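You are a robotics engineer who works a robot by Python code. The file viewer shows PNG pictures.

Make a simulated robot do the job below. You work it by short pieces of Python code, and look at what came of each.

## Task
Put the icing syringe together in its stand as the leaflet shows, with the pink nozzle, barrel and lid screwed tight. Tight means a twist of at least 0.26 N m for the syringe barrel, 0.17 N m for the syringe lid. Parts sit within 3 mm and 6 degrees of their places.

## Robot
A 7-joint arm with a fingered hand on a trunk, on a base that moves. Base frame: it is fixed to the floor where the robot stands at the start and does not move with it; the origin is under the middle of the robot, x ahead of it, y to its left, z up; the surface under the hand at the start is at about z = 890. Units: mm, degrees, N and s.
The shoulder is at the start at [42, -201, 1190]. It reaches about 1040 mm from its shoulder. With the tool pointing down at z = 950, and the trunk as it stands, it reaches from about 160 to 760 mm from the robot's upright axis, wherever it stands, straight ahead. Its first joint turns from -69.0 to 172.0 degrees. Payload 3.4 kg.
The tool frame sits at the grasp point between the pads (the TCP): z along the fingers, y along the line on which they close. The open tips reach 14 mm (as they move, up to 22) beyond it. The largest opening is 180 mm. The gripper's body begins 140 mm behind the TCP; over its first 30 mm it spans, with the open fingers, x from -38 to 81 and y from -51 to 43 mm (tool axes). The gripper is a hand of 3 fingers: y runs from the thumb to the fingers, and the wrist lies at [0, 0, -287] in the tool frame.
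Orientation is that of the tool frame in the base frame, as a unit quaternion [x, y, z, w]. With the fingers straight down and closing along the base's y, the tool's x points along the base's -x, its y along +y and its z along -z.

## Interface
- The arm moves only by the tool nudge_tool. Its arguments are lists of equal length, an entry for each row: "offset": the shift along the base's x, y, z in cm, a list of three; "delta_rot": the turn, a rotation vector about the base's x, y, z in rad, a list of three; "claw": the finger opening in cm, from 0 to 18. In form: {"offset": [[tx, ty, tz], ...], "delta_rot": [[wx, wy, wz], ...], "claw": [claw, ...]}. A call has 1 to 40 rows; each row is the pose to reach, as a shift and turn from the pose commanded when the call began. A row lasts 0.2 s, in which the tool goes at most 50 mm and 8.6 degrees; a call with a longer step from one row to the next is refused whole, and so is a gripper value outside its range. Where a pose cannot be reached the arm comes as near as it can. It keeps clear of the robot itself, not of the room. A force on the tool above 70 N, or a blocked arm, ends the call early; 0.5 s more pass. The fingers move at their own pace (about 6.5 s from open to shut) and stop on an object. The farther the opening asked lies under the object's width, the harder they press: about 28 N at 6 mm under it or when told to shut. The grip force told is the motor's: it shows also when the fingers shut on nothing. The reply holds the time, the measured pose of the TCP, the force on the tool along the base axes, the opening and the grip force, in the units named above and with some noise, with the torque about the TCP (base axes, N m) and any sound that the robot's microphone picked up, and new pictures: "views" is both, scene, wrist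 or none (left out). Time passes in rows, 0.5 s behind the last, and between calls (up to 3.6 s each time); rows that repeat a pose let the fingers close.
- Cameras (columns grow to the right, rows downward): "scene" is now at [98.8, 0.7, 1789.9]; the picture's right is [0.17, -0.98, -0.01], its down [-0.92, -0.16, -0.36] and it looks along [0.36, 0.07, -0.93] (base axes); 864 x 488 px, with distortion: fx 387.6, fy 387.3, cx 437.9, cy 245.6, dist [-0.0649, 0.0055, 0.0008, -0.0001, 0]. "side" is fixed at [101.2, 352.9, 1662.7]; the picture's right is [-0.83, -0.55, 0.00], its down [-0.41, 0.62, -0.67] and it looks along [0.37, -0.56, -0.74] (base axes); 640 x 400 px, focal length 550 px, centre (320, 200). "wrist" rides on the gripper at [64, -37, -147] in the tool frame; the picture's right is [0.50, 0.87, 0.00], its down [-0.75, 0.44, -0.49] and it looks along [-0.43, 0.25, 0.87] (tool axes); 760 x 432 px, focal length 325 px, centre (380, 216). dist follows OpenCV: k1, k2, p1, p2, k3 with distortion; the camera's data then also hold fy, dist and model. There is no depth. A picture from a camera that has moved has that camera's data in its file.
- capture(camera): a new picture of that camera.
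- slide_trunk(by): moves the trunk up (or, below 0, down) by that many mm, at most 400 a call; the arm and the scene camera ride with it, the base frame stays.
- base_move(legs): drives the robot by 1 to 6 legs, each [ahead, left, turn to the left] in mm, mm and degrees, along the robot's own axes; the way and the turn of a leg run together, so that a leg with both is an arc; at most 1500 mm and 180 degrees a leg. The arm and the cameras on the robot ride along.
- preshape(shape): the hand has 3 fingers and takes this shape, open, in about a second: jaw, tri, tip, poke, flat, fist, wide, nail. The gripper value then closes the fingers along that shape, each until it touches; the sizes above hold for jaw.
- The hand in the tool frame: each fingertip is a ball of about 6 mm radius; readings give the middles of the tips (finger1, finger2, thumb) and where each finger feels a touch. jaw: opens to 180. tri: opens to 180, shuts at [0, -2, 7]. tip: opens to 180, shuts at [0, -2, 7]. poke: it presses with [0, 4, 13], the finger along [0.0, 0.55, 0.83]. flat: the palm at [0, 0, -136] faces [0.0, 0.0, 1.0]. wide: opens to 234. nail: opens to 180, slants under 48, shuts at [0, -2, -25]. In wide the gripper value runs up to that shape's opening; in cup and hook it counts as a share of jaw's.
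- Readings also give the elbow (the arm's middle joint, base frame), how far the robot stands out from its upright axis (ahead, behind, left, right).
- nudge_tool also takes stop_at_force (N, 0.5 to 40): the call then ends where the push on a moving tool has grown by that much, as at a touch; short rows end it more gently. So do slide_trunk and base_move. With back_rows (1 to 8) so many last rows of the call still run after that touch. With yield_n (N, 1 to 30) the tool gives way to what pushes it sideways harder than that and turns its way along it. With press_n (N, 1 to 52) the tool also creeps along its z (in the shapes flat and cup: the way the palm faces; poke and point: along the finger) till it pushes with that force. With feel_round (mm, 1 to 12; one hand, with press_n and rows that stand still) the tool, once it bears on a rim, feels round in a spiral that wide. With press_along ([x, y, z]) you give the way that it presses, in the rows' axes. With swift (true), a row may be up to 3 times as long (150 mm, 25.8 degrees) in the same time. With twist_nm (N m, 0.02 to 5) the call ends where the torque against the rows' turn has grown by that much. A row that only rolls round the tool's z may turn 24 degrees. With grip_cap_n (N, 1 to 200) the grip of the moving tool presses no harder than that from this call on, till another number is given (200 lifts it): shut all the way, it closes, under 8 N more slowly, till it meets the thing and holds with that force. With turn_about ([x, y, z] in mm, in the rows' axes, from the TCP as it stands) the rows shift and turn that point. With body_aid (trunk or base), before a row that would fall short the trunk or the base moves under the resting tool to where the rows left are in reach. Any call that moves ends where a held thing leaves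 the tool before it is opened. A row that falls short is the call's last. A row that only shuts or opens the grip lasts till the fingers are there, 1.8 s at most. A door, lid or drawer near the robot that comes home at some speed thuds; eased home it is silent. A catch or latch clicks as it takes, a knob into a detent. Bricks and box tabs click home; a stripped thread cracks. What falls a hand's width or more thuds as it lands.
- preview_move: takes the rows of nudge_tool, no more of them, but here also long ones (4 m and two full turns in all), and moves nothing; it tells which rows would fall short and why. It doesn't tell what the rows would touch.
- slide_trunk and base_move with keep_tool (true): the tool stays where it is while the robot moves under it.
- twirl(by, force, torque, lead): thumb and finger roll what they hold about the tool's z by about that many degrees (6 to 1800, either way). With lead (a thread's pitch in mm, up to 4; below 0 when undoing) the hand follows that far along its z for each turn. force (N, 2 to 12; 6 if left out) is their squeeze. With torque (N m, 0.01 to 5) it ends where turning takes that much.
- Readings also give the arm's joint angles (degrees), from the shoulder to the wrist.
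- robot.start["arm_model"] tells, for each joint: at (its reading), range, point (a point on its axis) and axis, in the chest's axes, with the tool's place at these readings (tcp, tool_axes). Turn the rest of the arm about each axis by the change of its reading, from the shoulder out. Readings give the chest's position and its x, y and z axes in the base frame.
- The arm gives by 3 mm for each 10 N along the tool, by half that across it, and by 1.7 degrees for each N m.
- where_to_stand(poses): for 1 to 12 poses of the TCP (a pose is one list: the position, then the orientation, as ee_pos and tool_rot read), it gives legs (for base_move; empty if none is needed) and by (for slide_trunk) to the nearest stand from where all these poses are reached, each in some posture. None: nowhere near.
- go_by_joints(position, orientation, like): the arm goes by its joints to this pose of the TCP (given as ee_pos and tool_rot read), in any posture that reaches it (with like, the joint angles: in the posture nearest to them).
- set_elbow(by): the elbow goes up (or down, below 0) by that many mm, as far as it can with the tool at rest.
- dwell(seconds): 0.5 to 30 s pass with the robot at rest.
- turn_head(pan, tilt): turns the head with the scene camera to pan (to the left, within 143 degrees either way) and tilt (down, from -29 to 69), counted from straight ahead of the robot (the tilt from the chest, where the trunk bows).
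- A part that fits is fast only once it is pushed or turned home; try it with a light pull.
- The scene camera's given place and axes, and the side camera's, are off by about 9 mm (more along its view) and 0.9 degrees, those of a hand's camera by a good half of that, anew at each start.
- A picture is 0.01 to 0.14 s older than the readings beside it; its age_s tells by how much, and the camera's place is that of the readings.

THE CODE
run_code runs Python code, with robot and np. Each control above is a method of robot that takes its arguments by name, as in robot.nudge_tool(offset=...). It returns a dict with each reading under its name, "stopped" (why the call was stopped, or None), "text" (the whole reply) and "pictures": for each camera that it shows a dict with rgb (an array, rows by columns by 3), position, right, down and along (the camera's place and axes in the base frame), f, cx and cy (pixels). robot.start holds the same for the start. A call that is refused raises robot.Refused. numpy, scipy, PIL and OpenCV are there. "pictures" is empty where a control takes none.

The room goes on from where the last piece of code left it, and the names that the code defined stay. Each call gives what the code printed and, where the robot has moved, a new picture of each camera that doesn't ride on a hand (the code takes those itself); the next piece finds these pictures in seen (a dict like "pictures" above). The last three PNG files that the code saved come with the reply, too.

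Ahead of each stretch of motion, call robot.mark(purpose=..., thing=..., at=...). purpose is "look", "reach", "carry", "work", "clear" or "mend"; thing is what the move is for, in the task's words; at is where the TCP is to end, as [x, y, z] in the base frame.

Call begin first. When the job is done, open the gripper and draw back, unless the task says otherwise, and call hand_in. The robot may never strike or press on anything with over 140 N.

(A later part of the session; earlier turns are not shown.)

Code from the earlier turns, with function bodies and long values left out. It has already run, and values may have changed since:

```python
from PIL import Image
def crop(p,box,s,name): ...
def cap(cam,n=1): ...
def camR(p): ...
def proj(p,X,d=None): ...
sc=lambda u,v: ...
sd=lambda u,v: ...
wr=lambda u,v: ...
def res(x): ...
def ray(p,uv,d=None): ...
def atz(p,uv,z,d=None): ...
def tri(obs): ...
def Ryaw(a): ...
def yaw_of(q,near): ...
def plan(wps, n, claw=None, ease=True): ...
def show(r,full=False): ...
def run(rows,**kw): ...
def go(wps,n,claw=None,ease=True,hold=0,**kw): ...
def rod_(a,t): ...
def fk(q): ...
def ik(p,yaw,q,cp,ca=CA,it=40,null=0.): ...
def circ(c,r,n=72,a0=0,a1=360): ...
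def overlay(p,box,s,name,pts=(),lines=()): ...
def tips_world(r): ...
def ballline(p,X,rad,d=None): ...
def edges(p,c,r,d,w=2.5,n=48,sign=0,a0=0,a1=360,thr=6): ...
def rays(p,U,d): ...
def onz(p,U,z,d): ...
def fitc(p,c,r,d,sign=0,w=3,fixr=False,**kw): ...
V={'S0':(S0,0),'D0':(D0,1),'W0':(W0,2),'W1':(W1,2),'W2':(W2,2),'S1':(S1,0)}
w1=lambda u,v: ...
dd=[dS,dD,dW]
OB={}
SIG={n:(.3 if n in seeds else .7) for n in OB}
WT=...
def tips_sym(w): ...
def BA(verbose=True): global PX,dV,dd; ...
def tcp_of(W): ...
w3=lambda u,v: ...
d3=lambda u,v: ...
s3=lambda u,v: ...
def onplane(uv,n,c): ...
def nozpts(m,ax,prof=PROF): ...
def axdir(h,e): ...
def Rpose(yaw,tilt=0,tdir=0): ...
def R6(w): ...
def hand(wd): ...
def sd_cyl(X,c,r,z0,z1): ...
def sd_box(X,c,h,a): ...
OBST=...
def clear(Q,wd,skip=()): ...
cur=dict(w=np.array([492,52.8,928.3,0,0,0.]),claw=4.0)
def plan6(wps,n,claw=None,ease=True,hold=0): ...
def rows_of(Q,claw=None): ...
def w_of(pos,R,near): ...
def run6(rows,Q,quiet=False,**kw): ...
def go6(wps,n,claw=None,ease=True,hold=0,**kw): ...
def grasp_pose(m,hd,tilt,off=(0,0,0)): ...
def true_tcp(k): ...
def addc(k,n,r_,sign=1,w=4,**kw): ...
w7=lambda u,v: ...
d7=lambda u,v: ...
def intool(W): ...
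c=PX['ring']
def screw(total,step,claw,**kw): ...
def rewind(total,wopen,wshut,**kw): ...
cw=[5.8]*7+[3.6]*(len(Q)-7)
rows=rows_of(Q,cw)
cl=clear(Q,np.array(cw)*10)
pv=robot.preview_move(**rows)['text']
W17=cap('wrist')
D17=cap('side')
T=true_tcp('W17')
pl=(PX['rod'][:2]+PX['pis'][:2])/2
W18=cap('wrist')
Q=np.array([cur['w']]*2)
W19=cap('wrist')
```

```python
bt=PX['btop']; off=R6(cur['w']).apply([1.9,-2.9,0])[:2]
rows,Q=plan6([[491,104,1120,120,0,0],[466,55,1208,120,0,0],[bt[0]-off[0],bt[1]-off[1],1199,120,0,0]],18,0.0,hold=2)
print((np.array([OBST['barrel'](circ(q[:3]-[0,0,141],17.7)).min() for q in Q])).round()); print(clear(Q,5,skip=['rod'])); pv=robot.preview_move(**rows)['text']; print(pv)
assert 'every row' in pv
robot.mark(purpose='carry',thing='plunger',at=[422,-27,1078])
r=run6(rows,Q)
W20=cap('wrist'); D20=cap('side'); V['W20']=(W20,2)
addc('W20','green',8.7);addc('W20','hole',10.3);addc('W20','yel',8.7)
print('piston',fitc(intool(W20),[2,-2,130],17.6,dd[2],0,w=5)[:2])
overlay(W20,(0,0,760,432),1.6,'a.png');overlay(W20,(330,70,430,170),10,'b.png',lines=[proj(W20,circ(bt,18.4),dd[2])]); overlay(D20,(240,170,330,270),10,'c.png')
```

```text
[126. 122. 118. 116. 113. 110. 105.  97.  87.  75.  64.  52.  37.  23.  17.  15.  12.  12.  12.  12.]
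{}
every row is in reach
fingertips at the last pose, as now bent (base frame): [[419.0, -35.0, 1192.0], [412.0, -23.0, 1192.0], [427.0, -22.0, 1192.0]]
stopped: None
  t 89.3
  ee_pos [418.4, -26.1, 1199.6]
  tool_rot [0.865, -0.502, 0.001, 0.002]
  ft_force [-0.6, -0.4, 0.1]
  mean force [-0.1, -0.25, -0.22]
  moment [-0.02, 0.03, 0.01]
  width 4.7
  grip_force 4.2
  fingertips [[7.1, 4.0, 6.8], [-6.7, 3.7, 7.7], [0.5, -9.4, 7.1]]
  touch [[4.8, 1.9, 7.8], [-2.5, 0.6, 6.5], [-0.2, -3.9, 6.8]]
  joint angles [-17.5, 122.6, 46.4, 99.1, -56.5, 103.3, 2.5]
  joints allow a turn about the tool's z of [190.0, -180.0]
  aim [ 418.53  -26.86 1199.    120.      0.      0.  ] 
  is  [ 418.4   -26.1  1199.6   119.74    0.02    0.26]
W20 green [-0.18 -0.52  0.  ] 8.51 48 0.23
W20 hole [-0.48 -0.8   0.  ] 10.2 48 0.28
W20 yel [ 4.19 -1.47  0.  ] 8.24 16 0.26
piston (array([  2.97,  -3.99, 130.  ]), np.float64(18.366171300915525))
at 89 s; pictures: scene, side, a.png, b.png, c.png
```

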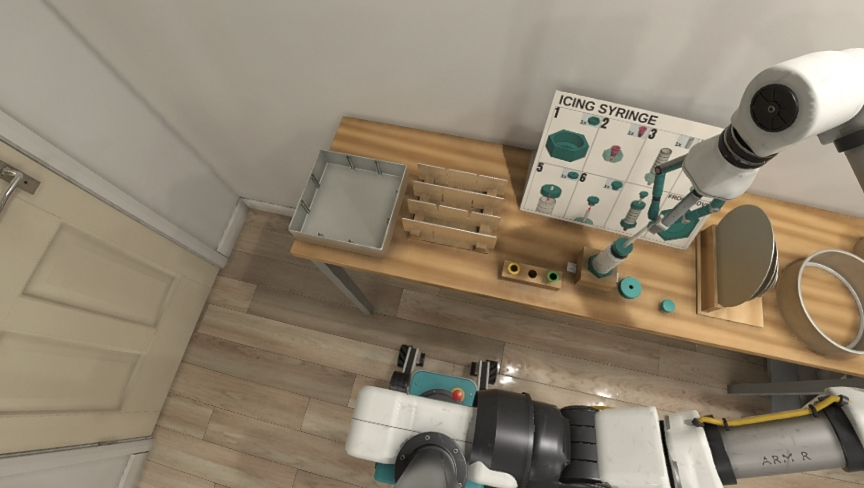

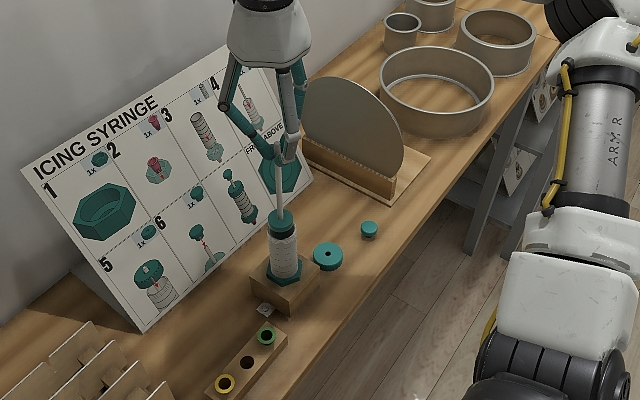

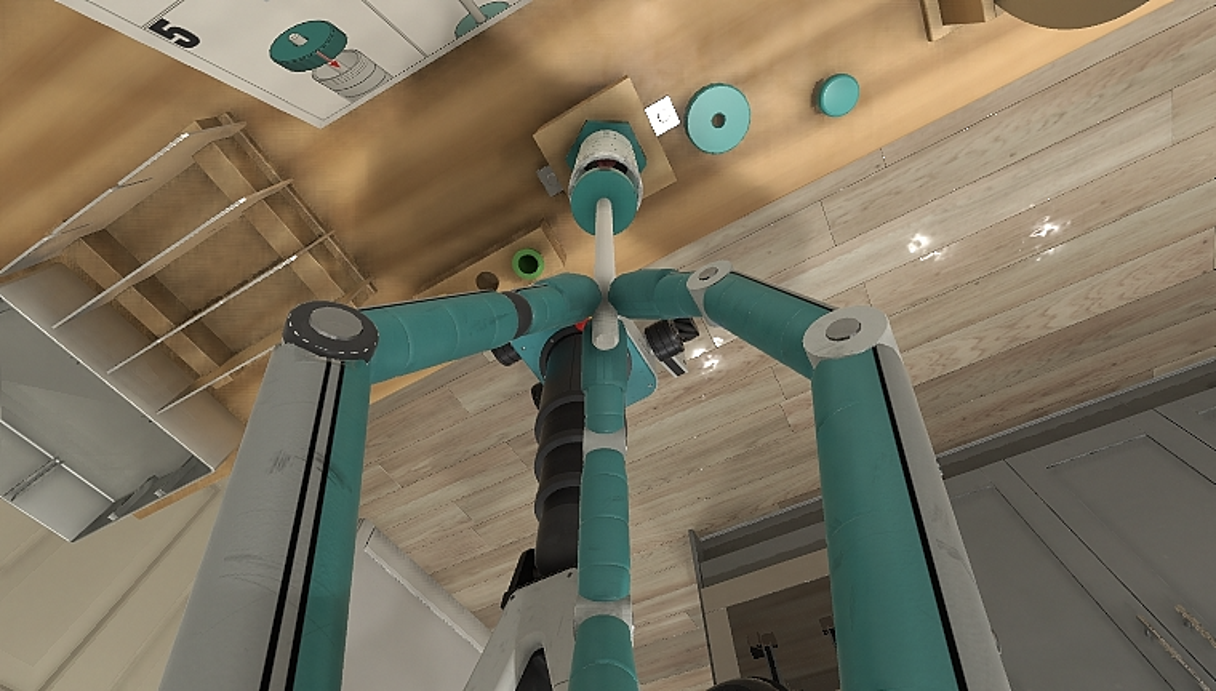

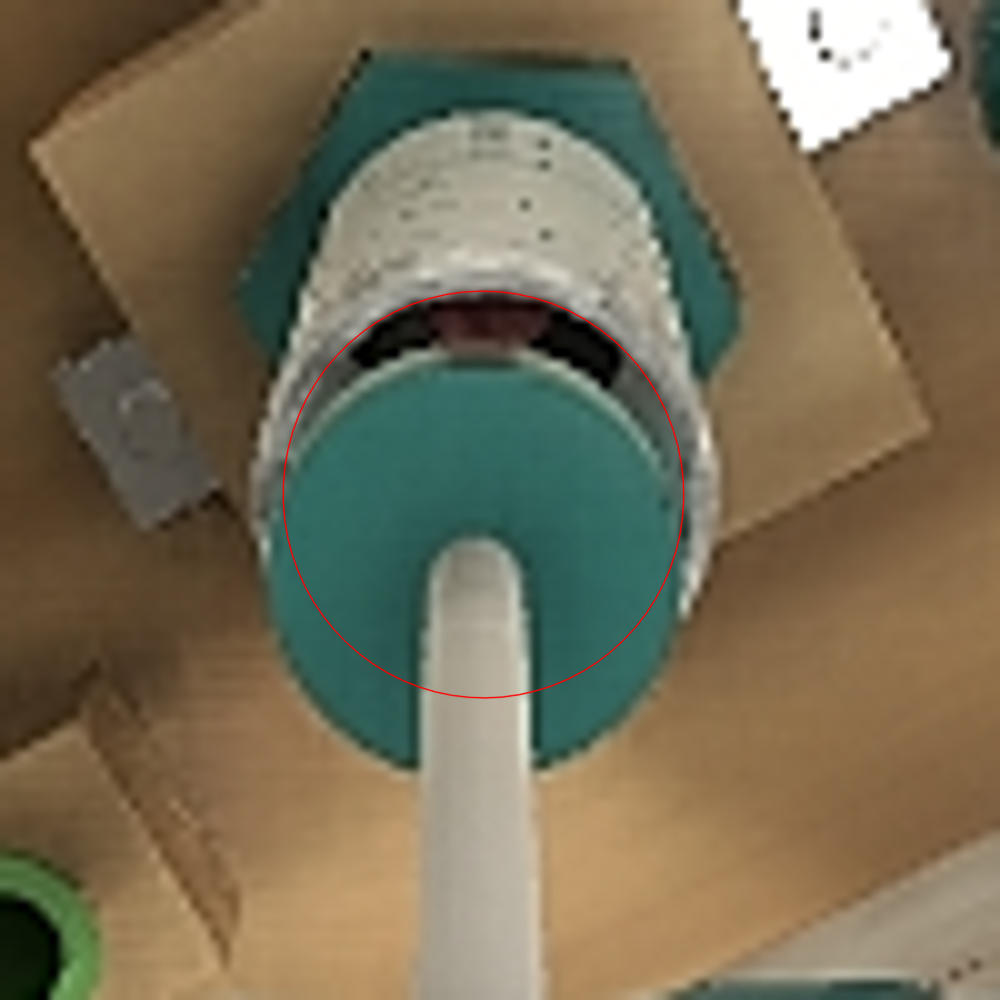

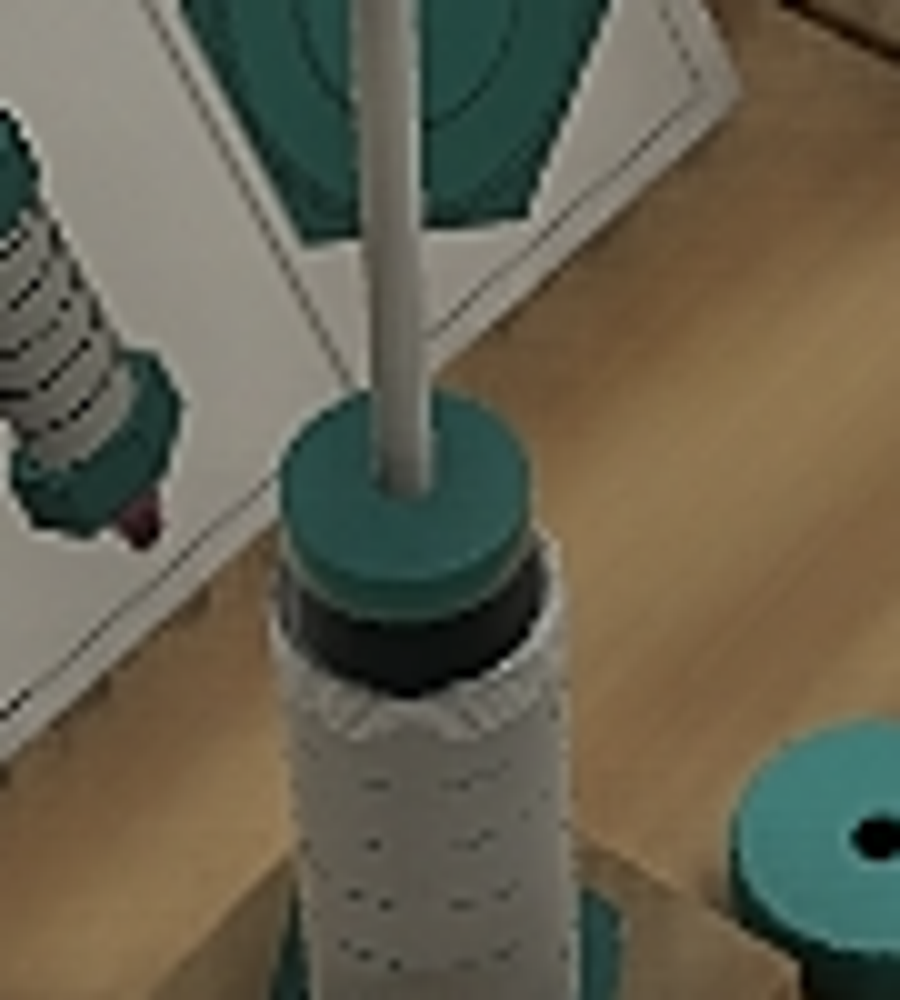

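```python
del OB['yel']['W20']
addc('W20','btop',18.45,a0=-95,a1=35,fixr=True,w=2)
OB['bFL']['W20']=(330+2.7,70+14.8); OB['bNR']['W20']=(330+93.3,70+42.7)
BA(False); T=true_tcp('W20'); bt=PX['btop']; print(T,bt)
p1=fitc(W20,[bt[0],bt[1],1070],17.65,dV['W20'],0,w=3,a0=50,a1=250,fixr=True); p2=fitc(D20,[bt[0],bt[1],1070],17.65,dV['D0'],0,w=3,a0=-150,a1=40,fixr=True); print(p1[0],p2[0])
P=tri([(W20,proj(W20,p1[0],dV['W20'])[0],dV['W20']),(D20,proj(D20,p2[0],dV['D0'])[0],dV['D0'])]); print(P)
off=(P[:2]-T[:2])*1.07
cur['w'][:3]=(cur['w'][:3]+2*T[:3])/3
w=np.r_[bt[:2]-off,1168,120,0,0]
r=go6([np.r_[w[:2],1193,w[3:]],w],12,0.0,ease=False,stop_at_force=2.0)
W21=cap('wrist'); D21=cap('side')
overlay(W21,(320,80,440,230),7,'b.png'); overlay(D21,(240,170,330,270),10,'c.png')
```

```text
W20 btop [-0.27 -0.22  0.  ] 18.45 47 0.26
[ 417.96  -25.49 1200.31  119.8     0.1     0.07] [ 422.02  -27.04 1046.21]
[ 421.53  -25.57 1070.  ] [ 422.54  -26.64 1070.  ]
[ 421.8   -25.78 1071.32]
stopped: None
  t 92.3
  ee_pos [418.5, -28.3, 1167.0]
  tool_rot [0.865, -0.502, 0.0, 0.002]
  ft_force [-0.3, 0.4, -0.3]
  moment [0.01, -0.02, 0.02]
  width 4.7
  grip_force 4.7
  fingertips [[7.1, 4.0, 6.8], [-6.9, 3.3, 7.3], [0.5, -9.4, 7.1]]
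  touch [[4.1, 1.7, 6.7], [-3.2, 1.4, 7.0], [0.4, -4.1, 6.9]]
  joint angles [-18.4, 120.5, 44.6, 102.7, -58.5, 100.3, 3.4]
  joints allow a turn about the tool's z of [190.0, -180.0]
  aim [ 417.9   -26.73 1168.    120.      0.      0.  ] 
  is  [ 418.5   -28.3  1167.    119.74    0.12    0.2 ]
at 92 s; pictures: scene, side, b.png, c.png
```

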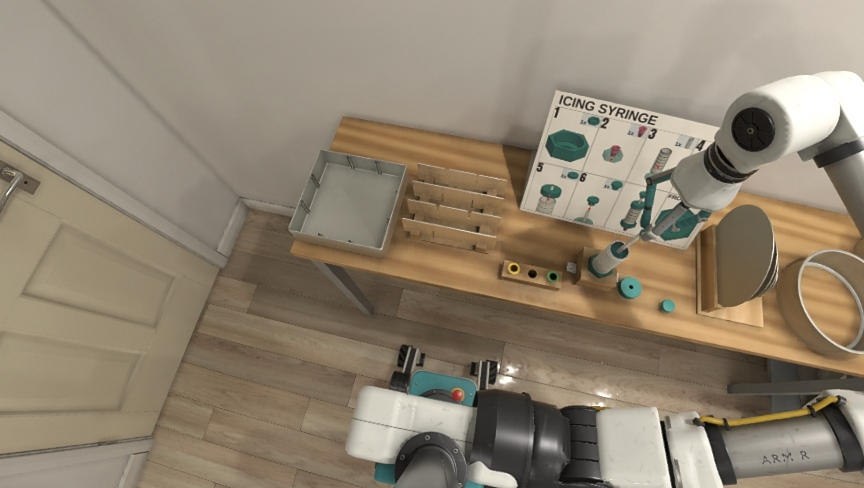

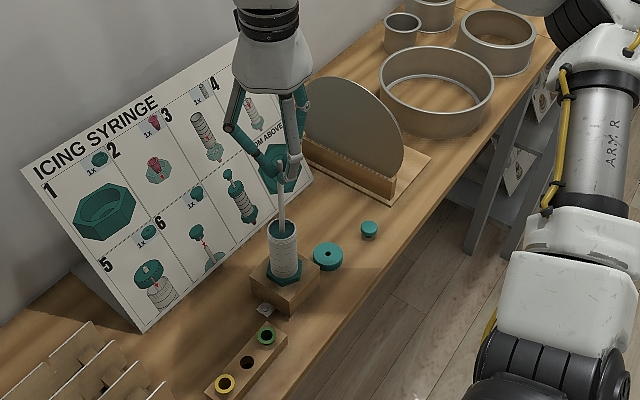

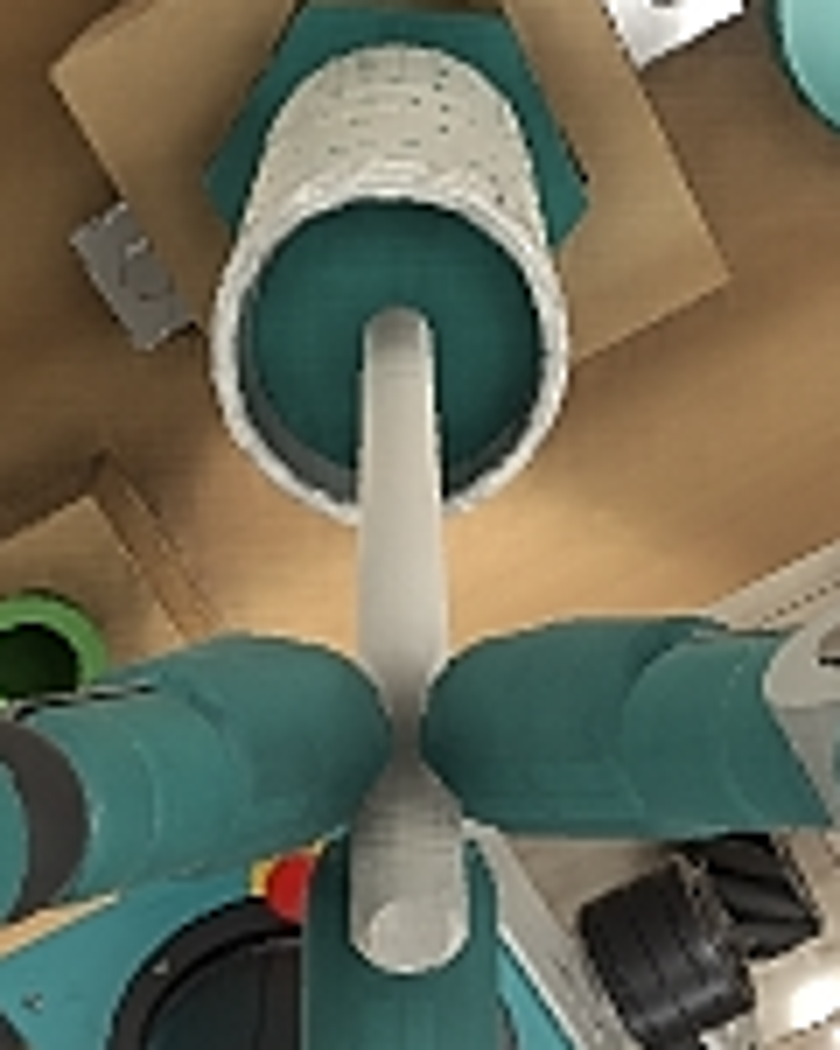

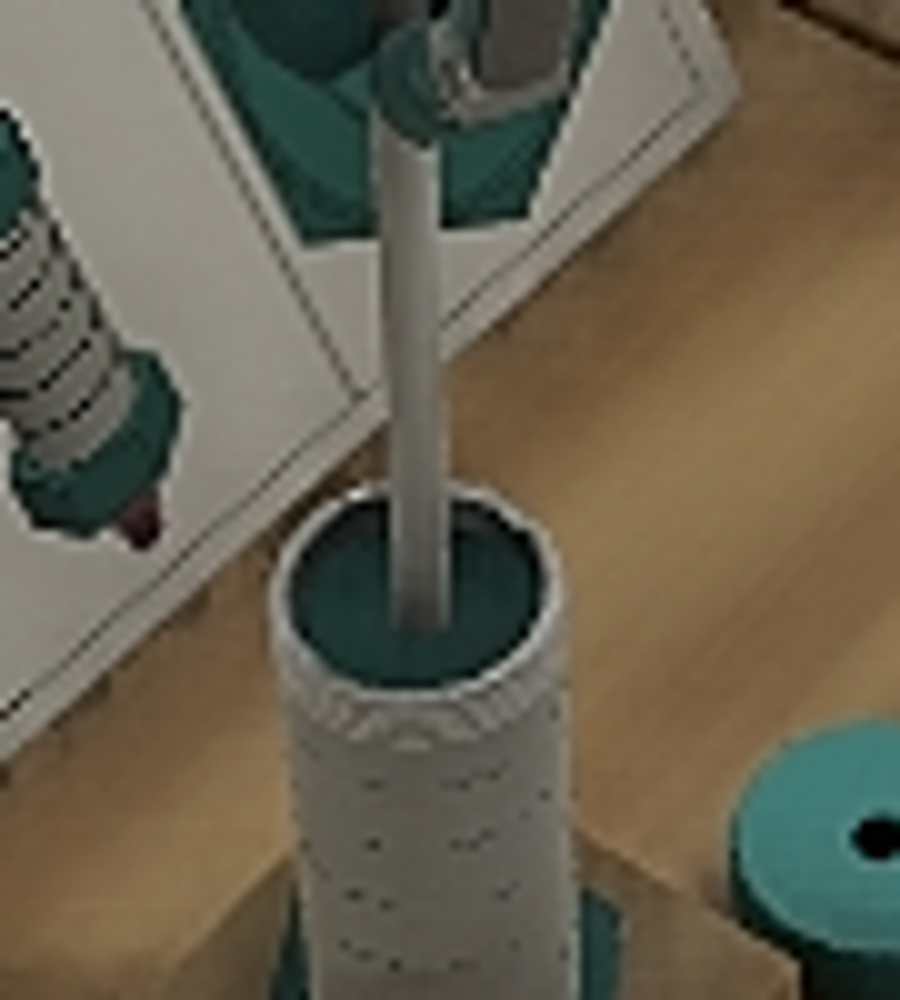

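```python
r=go6([[421.5,-26.6,1135,120,0,0],[422,-26.6,1071,120,0,0]],20,0.0,ease=False,stop_at_force=3.0)
W22=cap('wrist'); D22=cap('side')
overlay(W22,(310,90,450,240),7,'b.png'); overlay(D22,(240,170,330,270),10,'c.png')
```

```text
stopped: stopped in row 20: the force on the tool changed by as much as was asked; the commanded pose now lies on the row's line, as far along as the tool got
  t 96.8
  ee_pos [423.0, -27.3, 1079.9]
  tool_rot [0.865, -0.502, 0.0, 0.002]
  ft_force [0.4, 0.0, 0.5]
  moment [0.03, -0.03, -0.03]
  width 5.8
  grip_force 5.1
  fingertips [[7.1, 4.0, 6.8], [-6.9, 3.3, 7.3], [0.5, -9.4, 7.1]]
  touch [[4.2, 1.6, 6.8], [-3.6, 0.7, 6.9], [0.7, -3.9, 7.3]]
  joint angles [-23.5, 116.7, 40.9, 109.8, -64.9, 91.4, 5.9]
  joints allow a turn about the tool's z of [190.0, -180.0]
  stopped in row 20 the force on the tool changed by as much as was asked; the commanded pose now lies on the row's line, as far along as the tool got
  aim [ 422.   -26.6 1071.   120.     0.     0. ] 
  is  [ 423.    -27.3  1079.9   119.74    0.12    0.2 ]
at 97 s; pictures: scene, side, b.png, c.png
```

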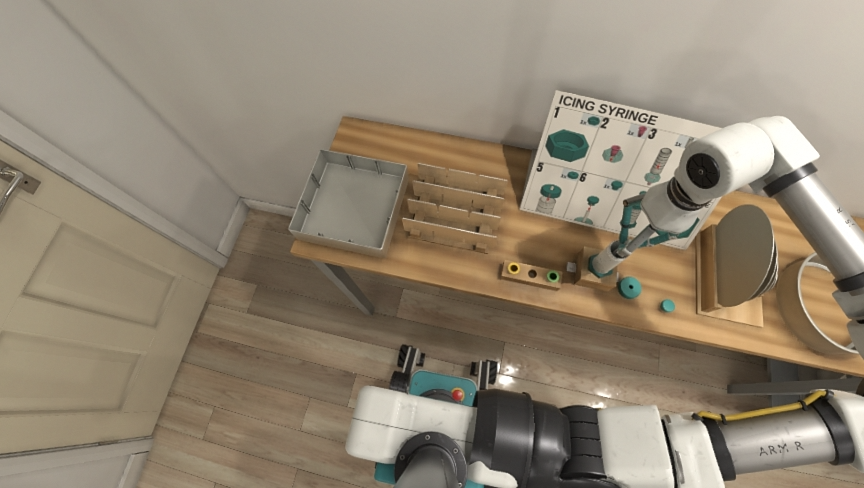

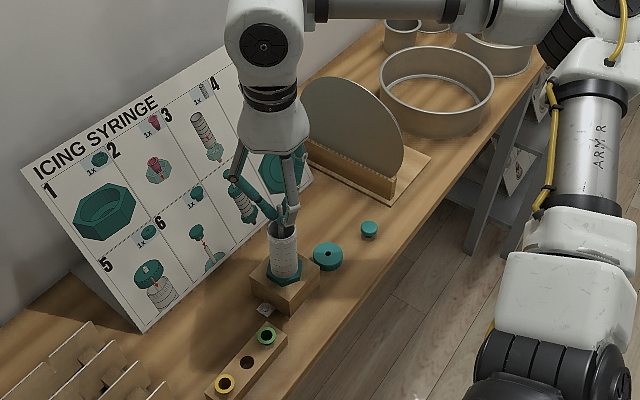

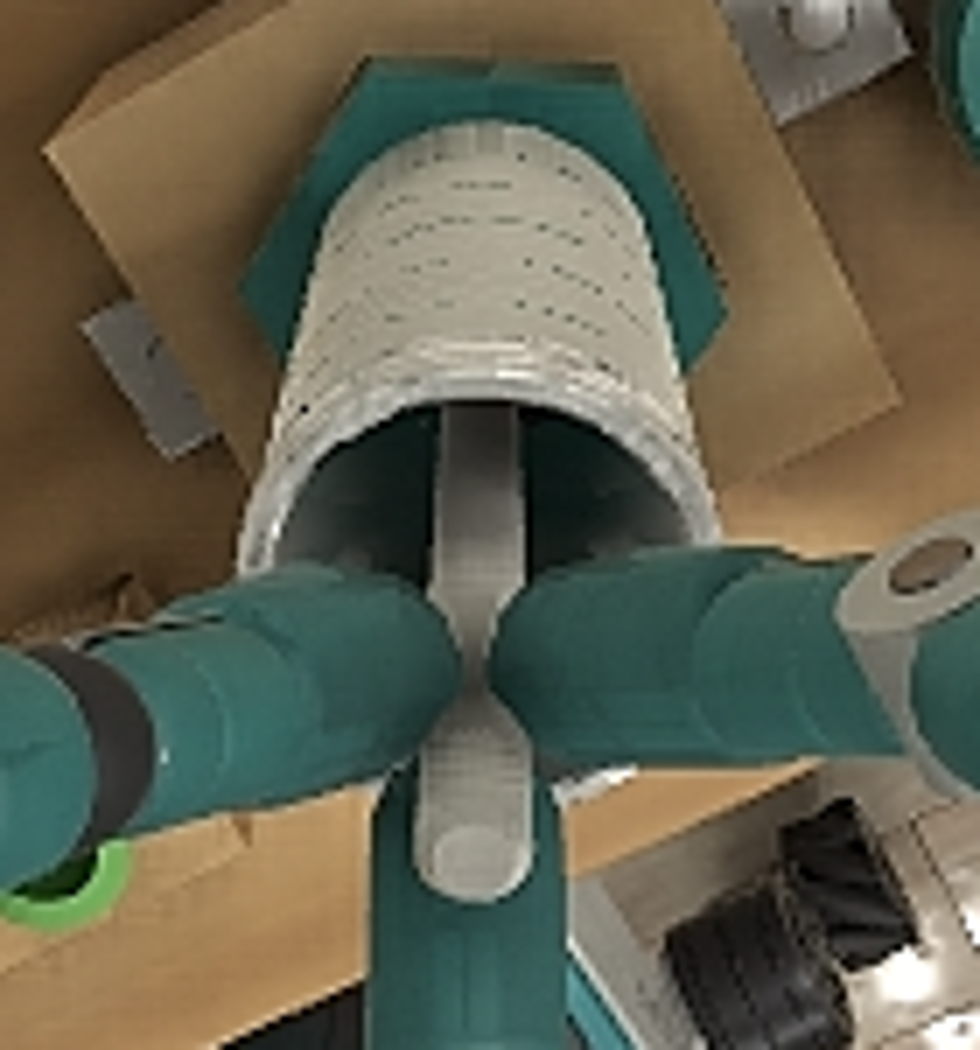

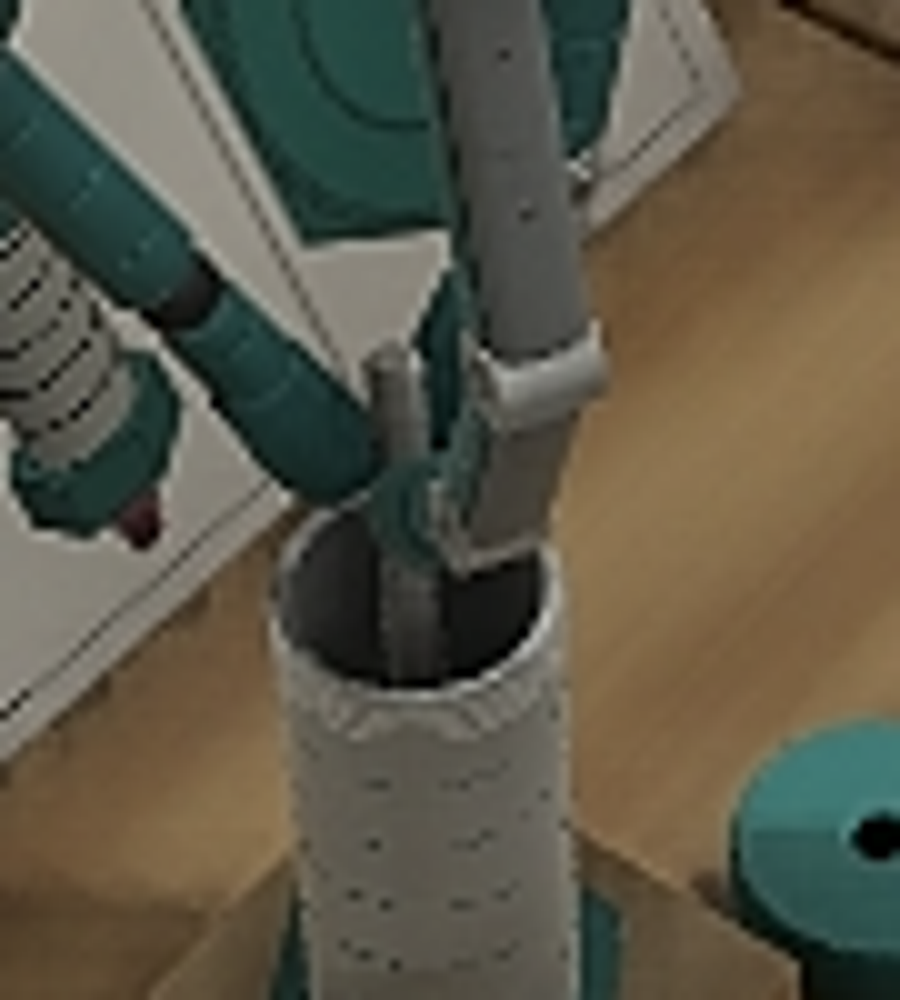

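```python
robot.mark(purpose='work',thing='plunger',at=[422,-27,1078])
Q=np.array([cur['w']]*5)
r=run6(rows_of(Q,0.0),Q,press_n=6,grip_cap_n=10)
W23=cap('wrist'); D23=cap('side')
overlay(W23,(310,90,450,240),7,'b.png'); Image.fromarray(np.hstack([overlay(D,(260,195,300,245),14,None) for D in (D22,D23)])).save('c.png')
```

```text
stopped: None
  t 98.0
  ee_pos [425.0, -26.5, 1077.5]
  tool_rot [0.865, -0.502, 0.0, 0.002]
  ft_force [-0.8, -0.2, 5.5]
  mean force [-0.47, 0.26, 4.52]
  moment [-0.01, 0.0, 0.0]
  width 5.8
  grip_force 9.9
  fingertips [[7.0, 3.5, 6.9], [-6.9, 3.3, 7.3], [-0.5, -9.0, 6.2]]
  touch [[3.9, 1.3, 6.7], [-4.3, 1.6, 7.2], [-0.3, -3.1, 5.7]]
  joint angles [-23.7, 116.8, 40.8, 109.9, -64.9, 91.2, 5.9]
  joints allow a turn about the tool's z of [190.0, -180.0]
  aim [ 423.    -27.3  1079.9   119.74    0.12    0.2 ] 
  is  [ 425.    -26.5  1077.5   119.74    0.12    0.2 ]
at 98 s; pictures: scene, side, b.png, c.png
```

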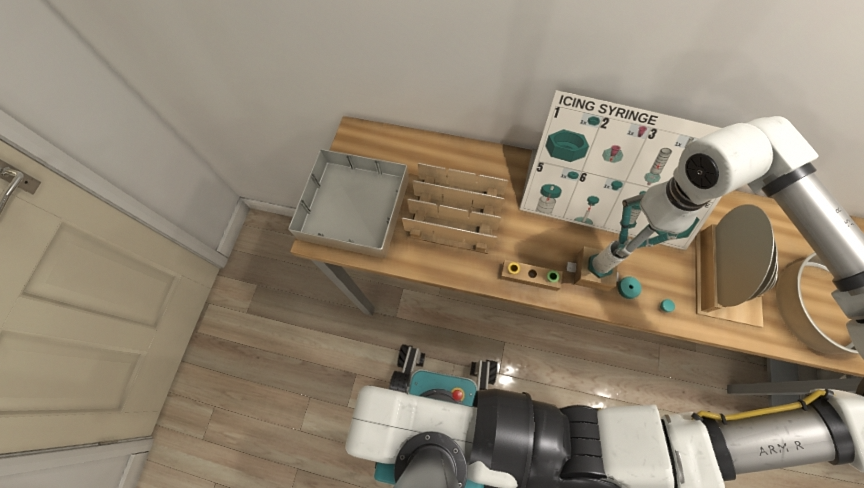

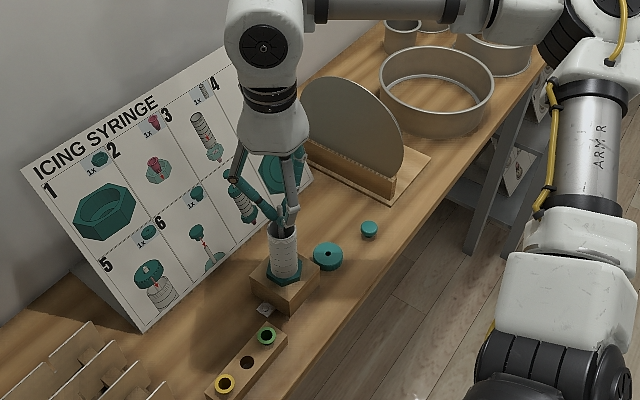

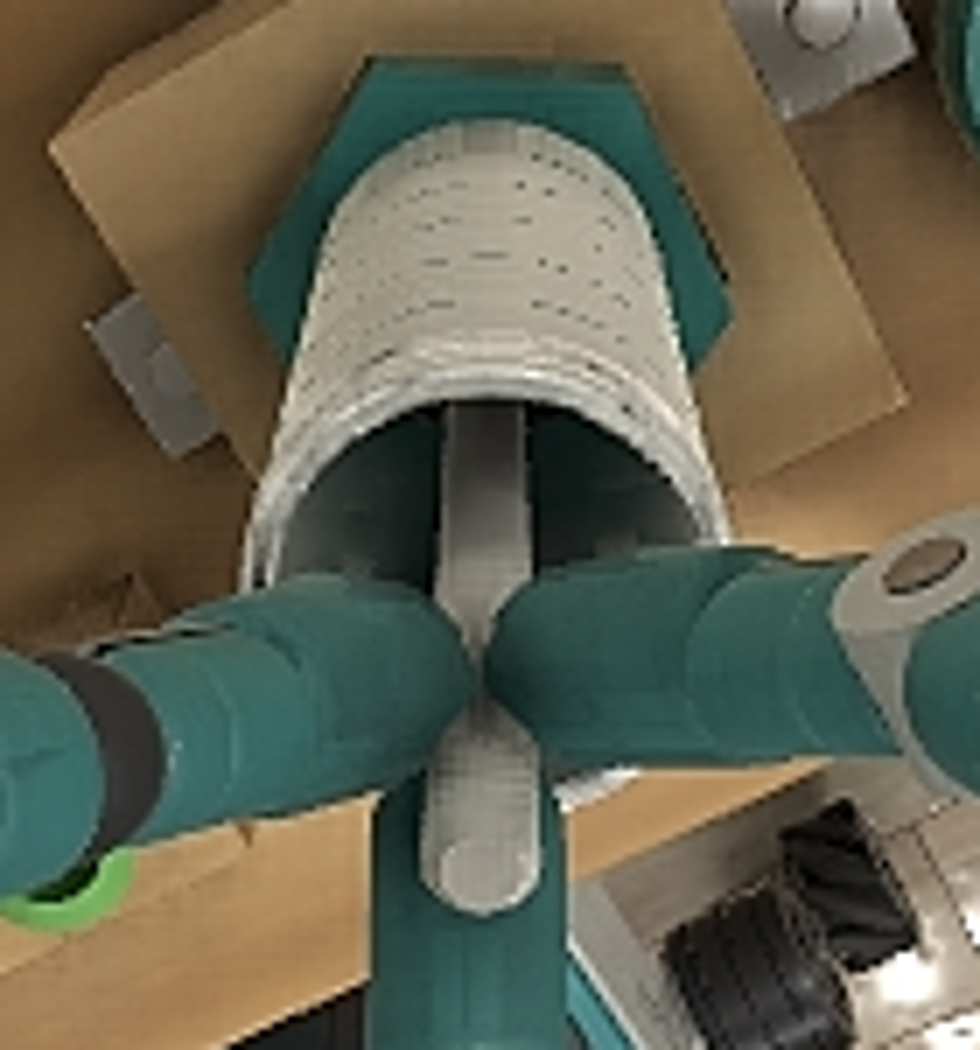

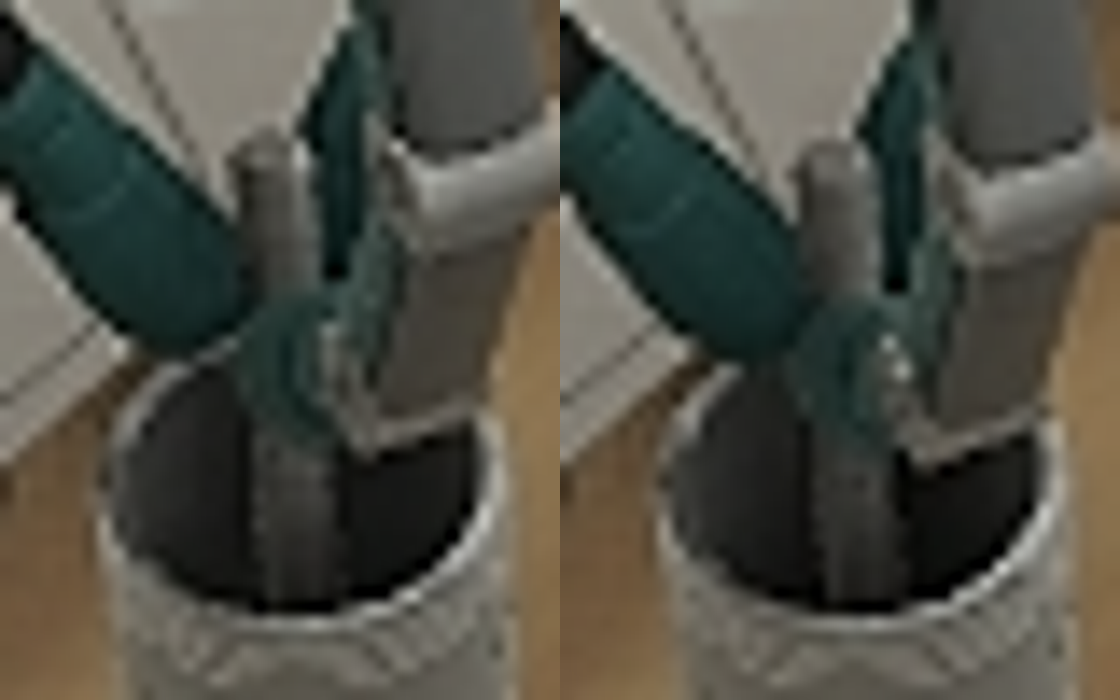

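```python
del OBST['pis']; OBST['rod']=lambda X:sd_cyl(X,PX['btop'],4,940,1093); OBST['knob']=lambda X:sd_cyl(X,PX['knob'],15.5,890,911)
li=PX['lid']; print(li,[ (y,clear(np.array([li[0],li[1],908,y,0,0]),76)) for y in (105,112,120)])
cur['w'][:3]=[423.3,-26.8,1076.5]
rows,Q=plan6([[421,-33,1118,120,0,0],[405,-95,1120,117,0,0],[li[0],li[1]-3,1050,114,0,0],[li[0],li[1],945,112,0,0]],20,4,hold=1)
Q=np.r_[[cur['w']],Q]; cw=[3.6]*9+[7.6]*(len(Q)-9); rows=rows_of(Q,cw)
cl=clear(Q,np.array(cw)*10); print(cl); pv=robot.preview_move(**rows)['text']; print(pv)
assert 'every row' in pv and min(v[0] for v in cl.values())>7
robot.mark(purpose='reach',thing='syringe lid',at=[397,-115,908])
r=run6(rows,Q)
W24=cap('wrist'); D24=cap('side'); V['W24']=(W24,2)
addc('W24','lid',5.75,w=5); print('outer',fitc(W24,li,25.5,dd[2],0,w=5)[:2])
overlay(W24,(0,0,760,432),1.6,'a.png'); overlay(W24,(310,100,450,240),7,'b.png',lines=[proj(W24,circ(li,25.5),dd[2])]); overlay(D24,(240,170,330,270),10,'c.png')
```

```text
[ 396.97 -114.87  907.09] [(105, {'block': (17.1, 'f20', 0), 'barrel': (27.4, 'body', 0), 'knob': (15.5, 'f11', 0)}), (112, {'block': (15.9, 'th2', 0), 'barrel': (28.2, 'body', 0), 'knob': (17.5, 'f11', 0)}), (120, {'block': (8.1, 'th2', 0), 'ring': (26.1, 'th2', 0), 'knob': (21.7, 'f11', 0)})]
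{'rod': (12.4, 'f20', 2), 'block': (22.9, 'th1', 21), 'barrel': (16.6, 'f20', 0)}
every row is in reach
fingertips at the last pose, as now bent (base frame): [[397.0, -123.0, 937.0], [392.0, -110.0, 937.0], [405.0, -113.0, 938.0]]
stopped: None
  t 104.5
  ee_pos [395.8, -112.7, 944.7]
  tool_rot [0.828, -0.561, 0.001, -0.002]
  ft_force [0.2, 0.8, 0.2]
  moment [0.0, -0.01, 0.01]
  width 75.3
  grip_force 0.1
  fingertips [[37.6, 21.9, 7.6], [-38.3, 22.2, 7.7], [-0.4, -44.5, 6.8]]
  joint angles [-20.9, 96.1, 28.4, 114.8, -83.9, 90.3, 6.1]
  joints allow a turn about the tool's z of [160.0, -170.0]
  aim [ 396.97 -114.87  945.    112.      0.      0.  ] 
  is  [ 395.8  -112.7   944.7   111.76   -0.22   -0.13]
W24 lid [ 1.6  -0.29  0.  ] 4.53 46 0.14
outer (array([ 398.77, -115.27,  907.09]), np.float64(25.43372718642072))
at 104 s; pictures: scene, side, a.png, b.png, c.png
```

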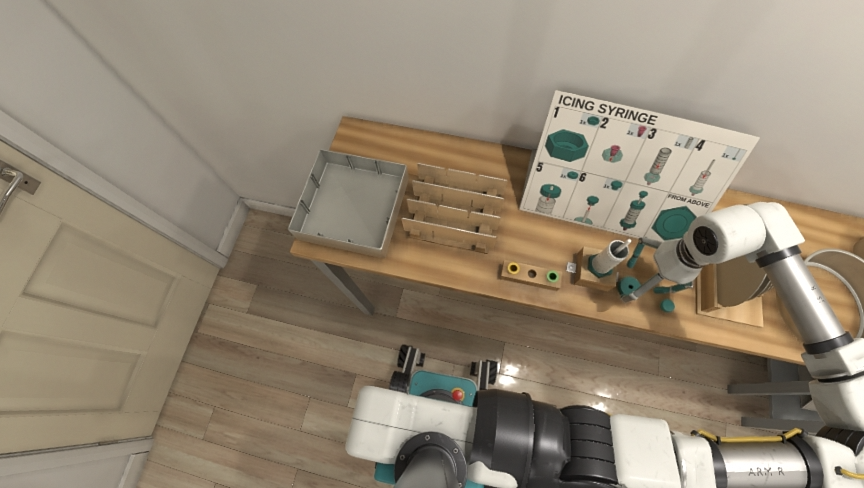

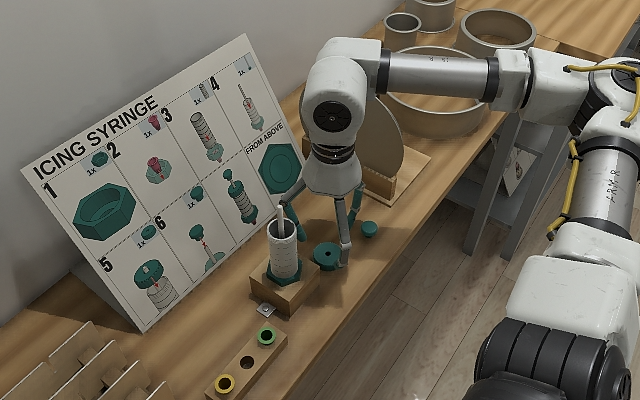

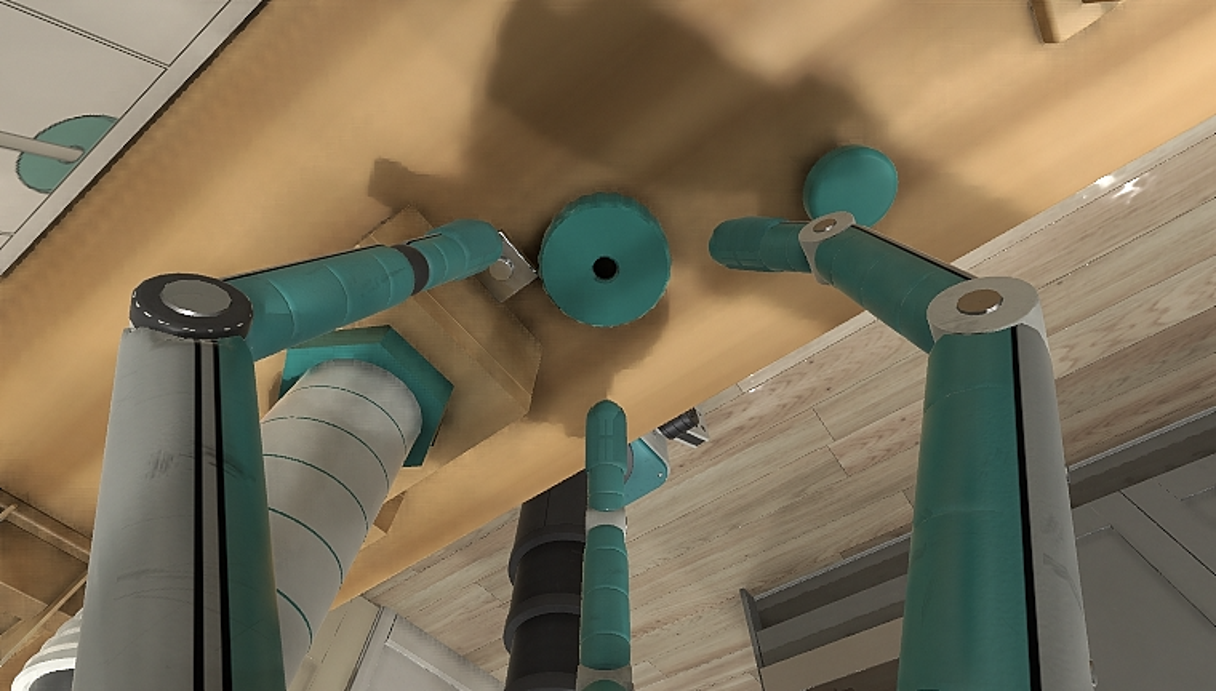

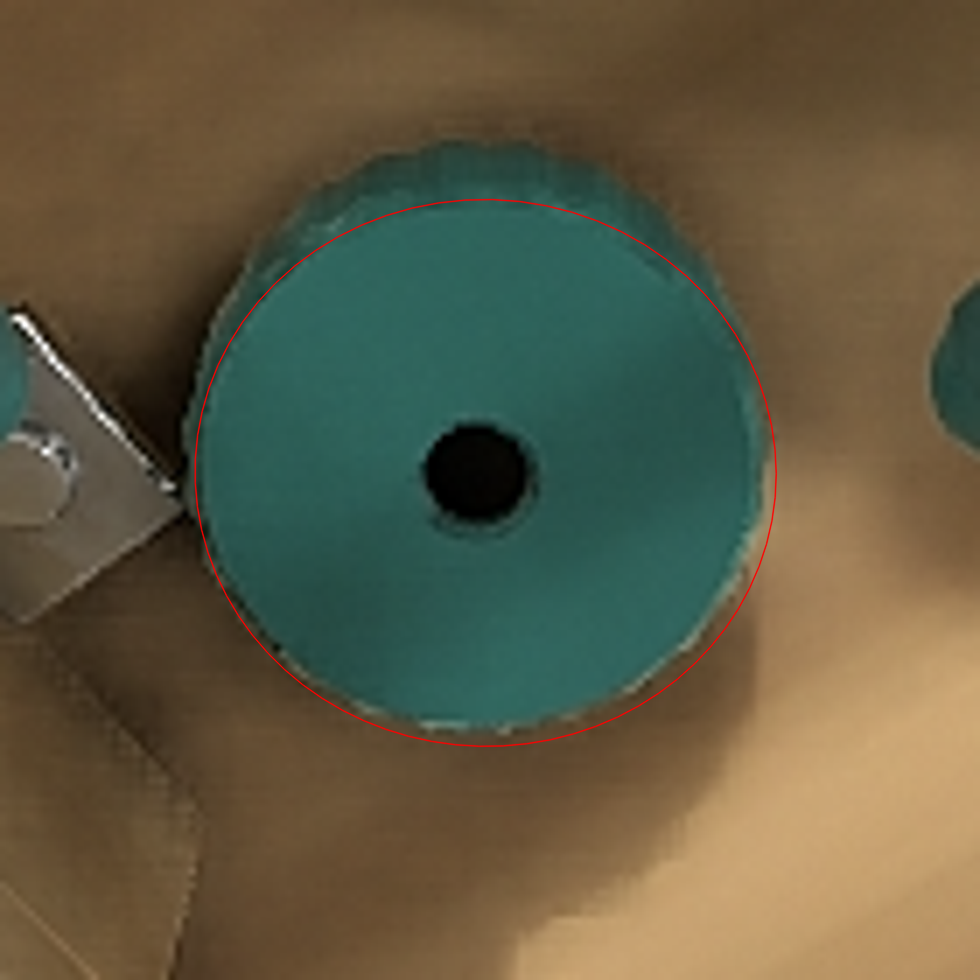

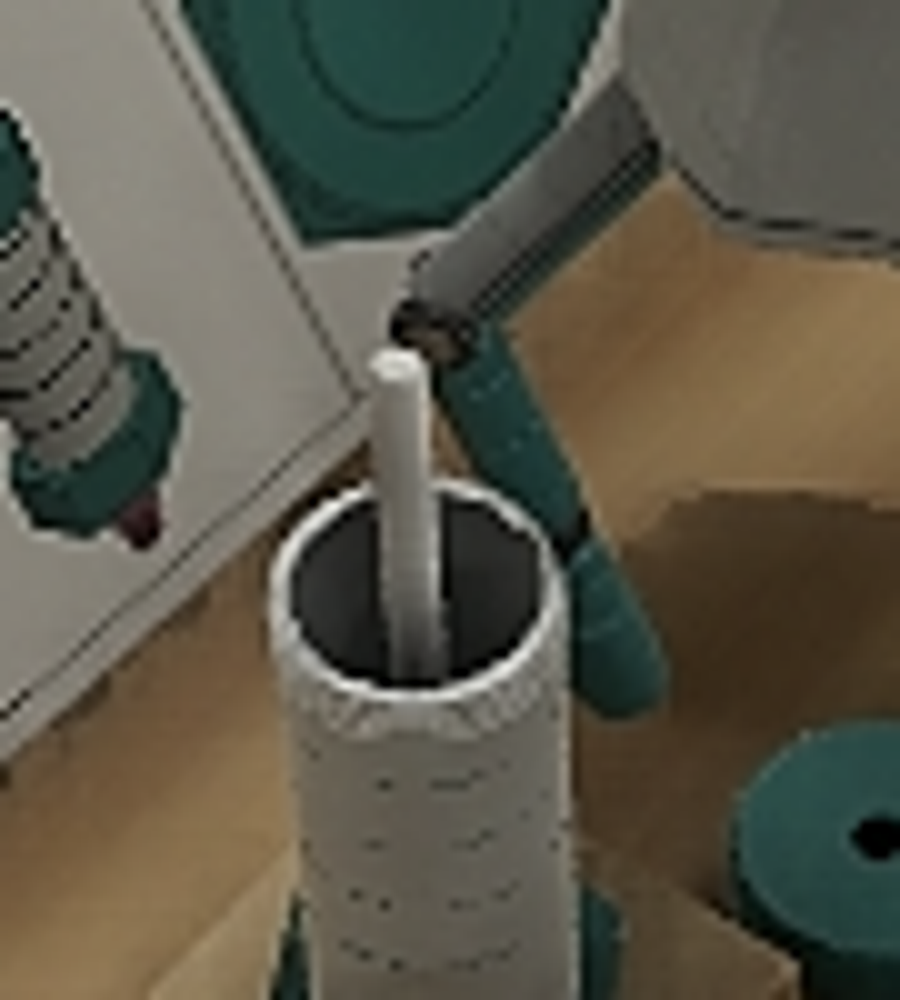

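```python
OB['bNR']['W24']=wr(529,413)
BA(False); T=true_tcp('W24'); li=PX['lid']; print(T,li)
cur['w'][:3]=(cur['w'][:3]+2*T[:3])/3; cur['w'][4:]=[-.15,-.15]
r=go6([[li[0],li[1],908,112,0,0]],9,6.8,hold=1,stop_at_force=2.0)
W25=cap('wrist'); f=fitc(intool(W25),[0,0,r['ee_pos'][2]-li[2]],4.6,dd[2],1,w=6); print('lid in tool',f[:2])
assert r['stopped'] is None and np.linalg.norm(f[0][:2])<3.5
Q=np.array([cur['w']]*2)
r=run6(rows_of(Q,4.0),Q,grip_cap_n=7)
W26=cap('wrist'); D26=cap('side'); f=fitc(intool(W26),[0,0,r['ee_pos'][2]-li[2]],4.6,dd[2],1,w=6); print('lid in tool',f[:2])
overlay(W26,(290,100,470,280),6,'b.png'); overlay(D26,(290,215,370,295),12,'c.png')
```

```text
[ 395.12 -114.13  945.86  111.64   -0.05   -0.26] [ 397.22 -114.89  906.29]
stopped: None
  t 106.8
  ee_pos [400.2, -115.9, 907.3]
  tool_rot [0.828, -0.561, 0.001, -0.002]
  ft_force [1.3, 0.2, 0.2]
  moment [-0.02, 0.0, -0.03]
  width 67.5
  grip_force 0.2
  fingertips [[34.0, 19.7, 7.6], [-35.3, 19.6, 6.6], [0.4, -40.9, 7.1]]
  joint angles [-24.2, 96.8, 25.5, 114.3, -86.1, 84.5, 5.7]
  joints allow a turn about the tool's z of [160.0, -170.0]
  aim [ 397.22 -114.89  908.    112.     -0.     -0.  ] 
  is  [ 400.2  -115.9   907.3   111.76   -0.22   -0.13]
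lid in tool (array([-2.07,  1.31,  1.01]), np.float64(4.663968160761734))
stopped: None
  t 107.8
  ee_pos [398.3, -114.7, 906.5]
  tool_rot [0.828, -0.561, 0.002, -0.003]
  ft_force [-0.3, -0.7, -0.1]
  mean force [-0.16, -0.25, -0.05]
  moment [0.01, 0.02, -0.02]
  width 47.9
  grip_force 7.4
  fingertips [[25.8, 14.5, 7.3], [-25.5, 15.3, 6.8], [-0.2, -28.4, 5.9]]
  touch [[21.1, 12.5, 7.2], [-23.0, 12.3, 7.0], [0.0, -23.9, 5.4]]
  joint angles [-24.2, 96.7, 25.5, 114.4, -86.1, 84.4, 5.8]
  joints allow a turn about the tool's z of [160.0, -170.0]
  aim [ 397.22 -114.89  908.    112.     -0.     -0.  ] 
  is  [ 398.3  -114.7   906.5   111.76   -0.38   -0.16]
lid in tool (array([ 0.08, -0.  ,  0.21]), np.float64(4.602476803083702))
at 108 s; pictures: scene, side, b.png, c.png
```

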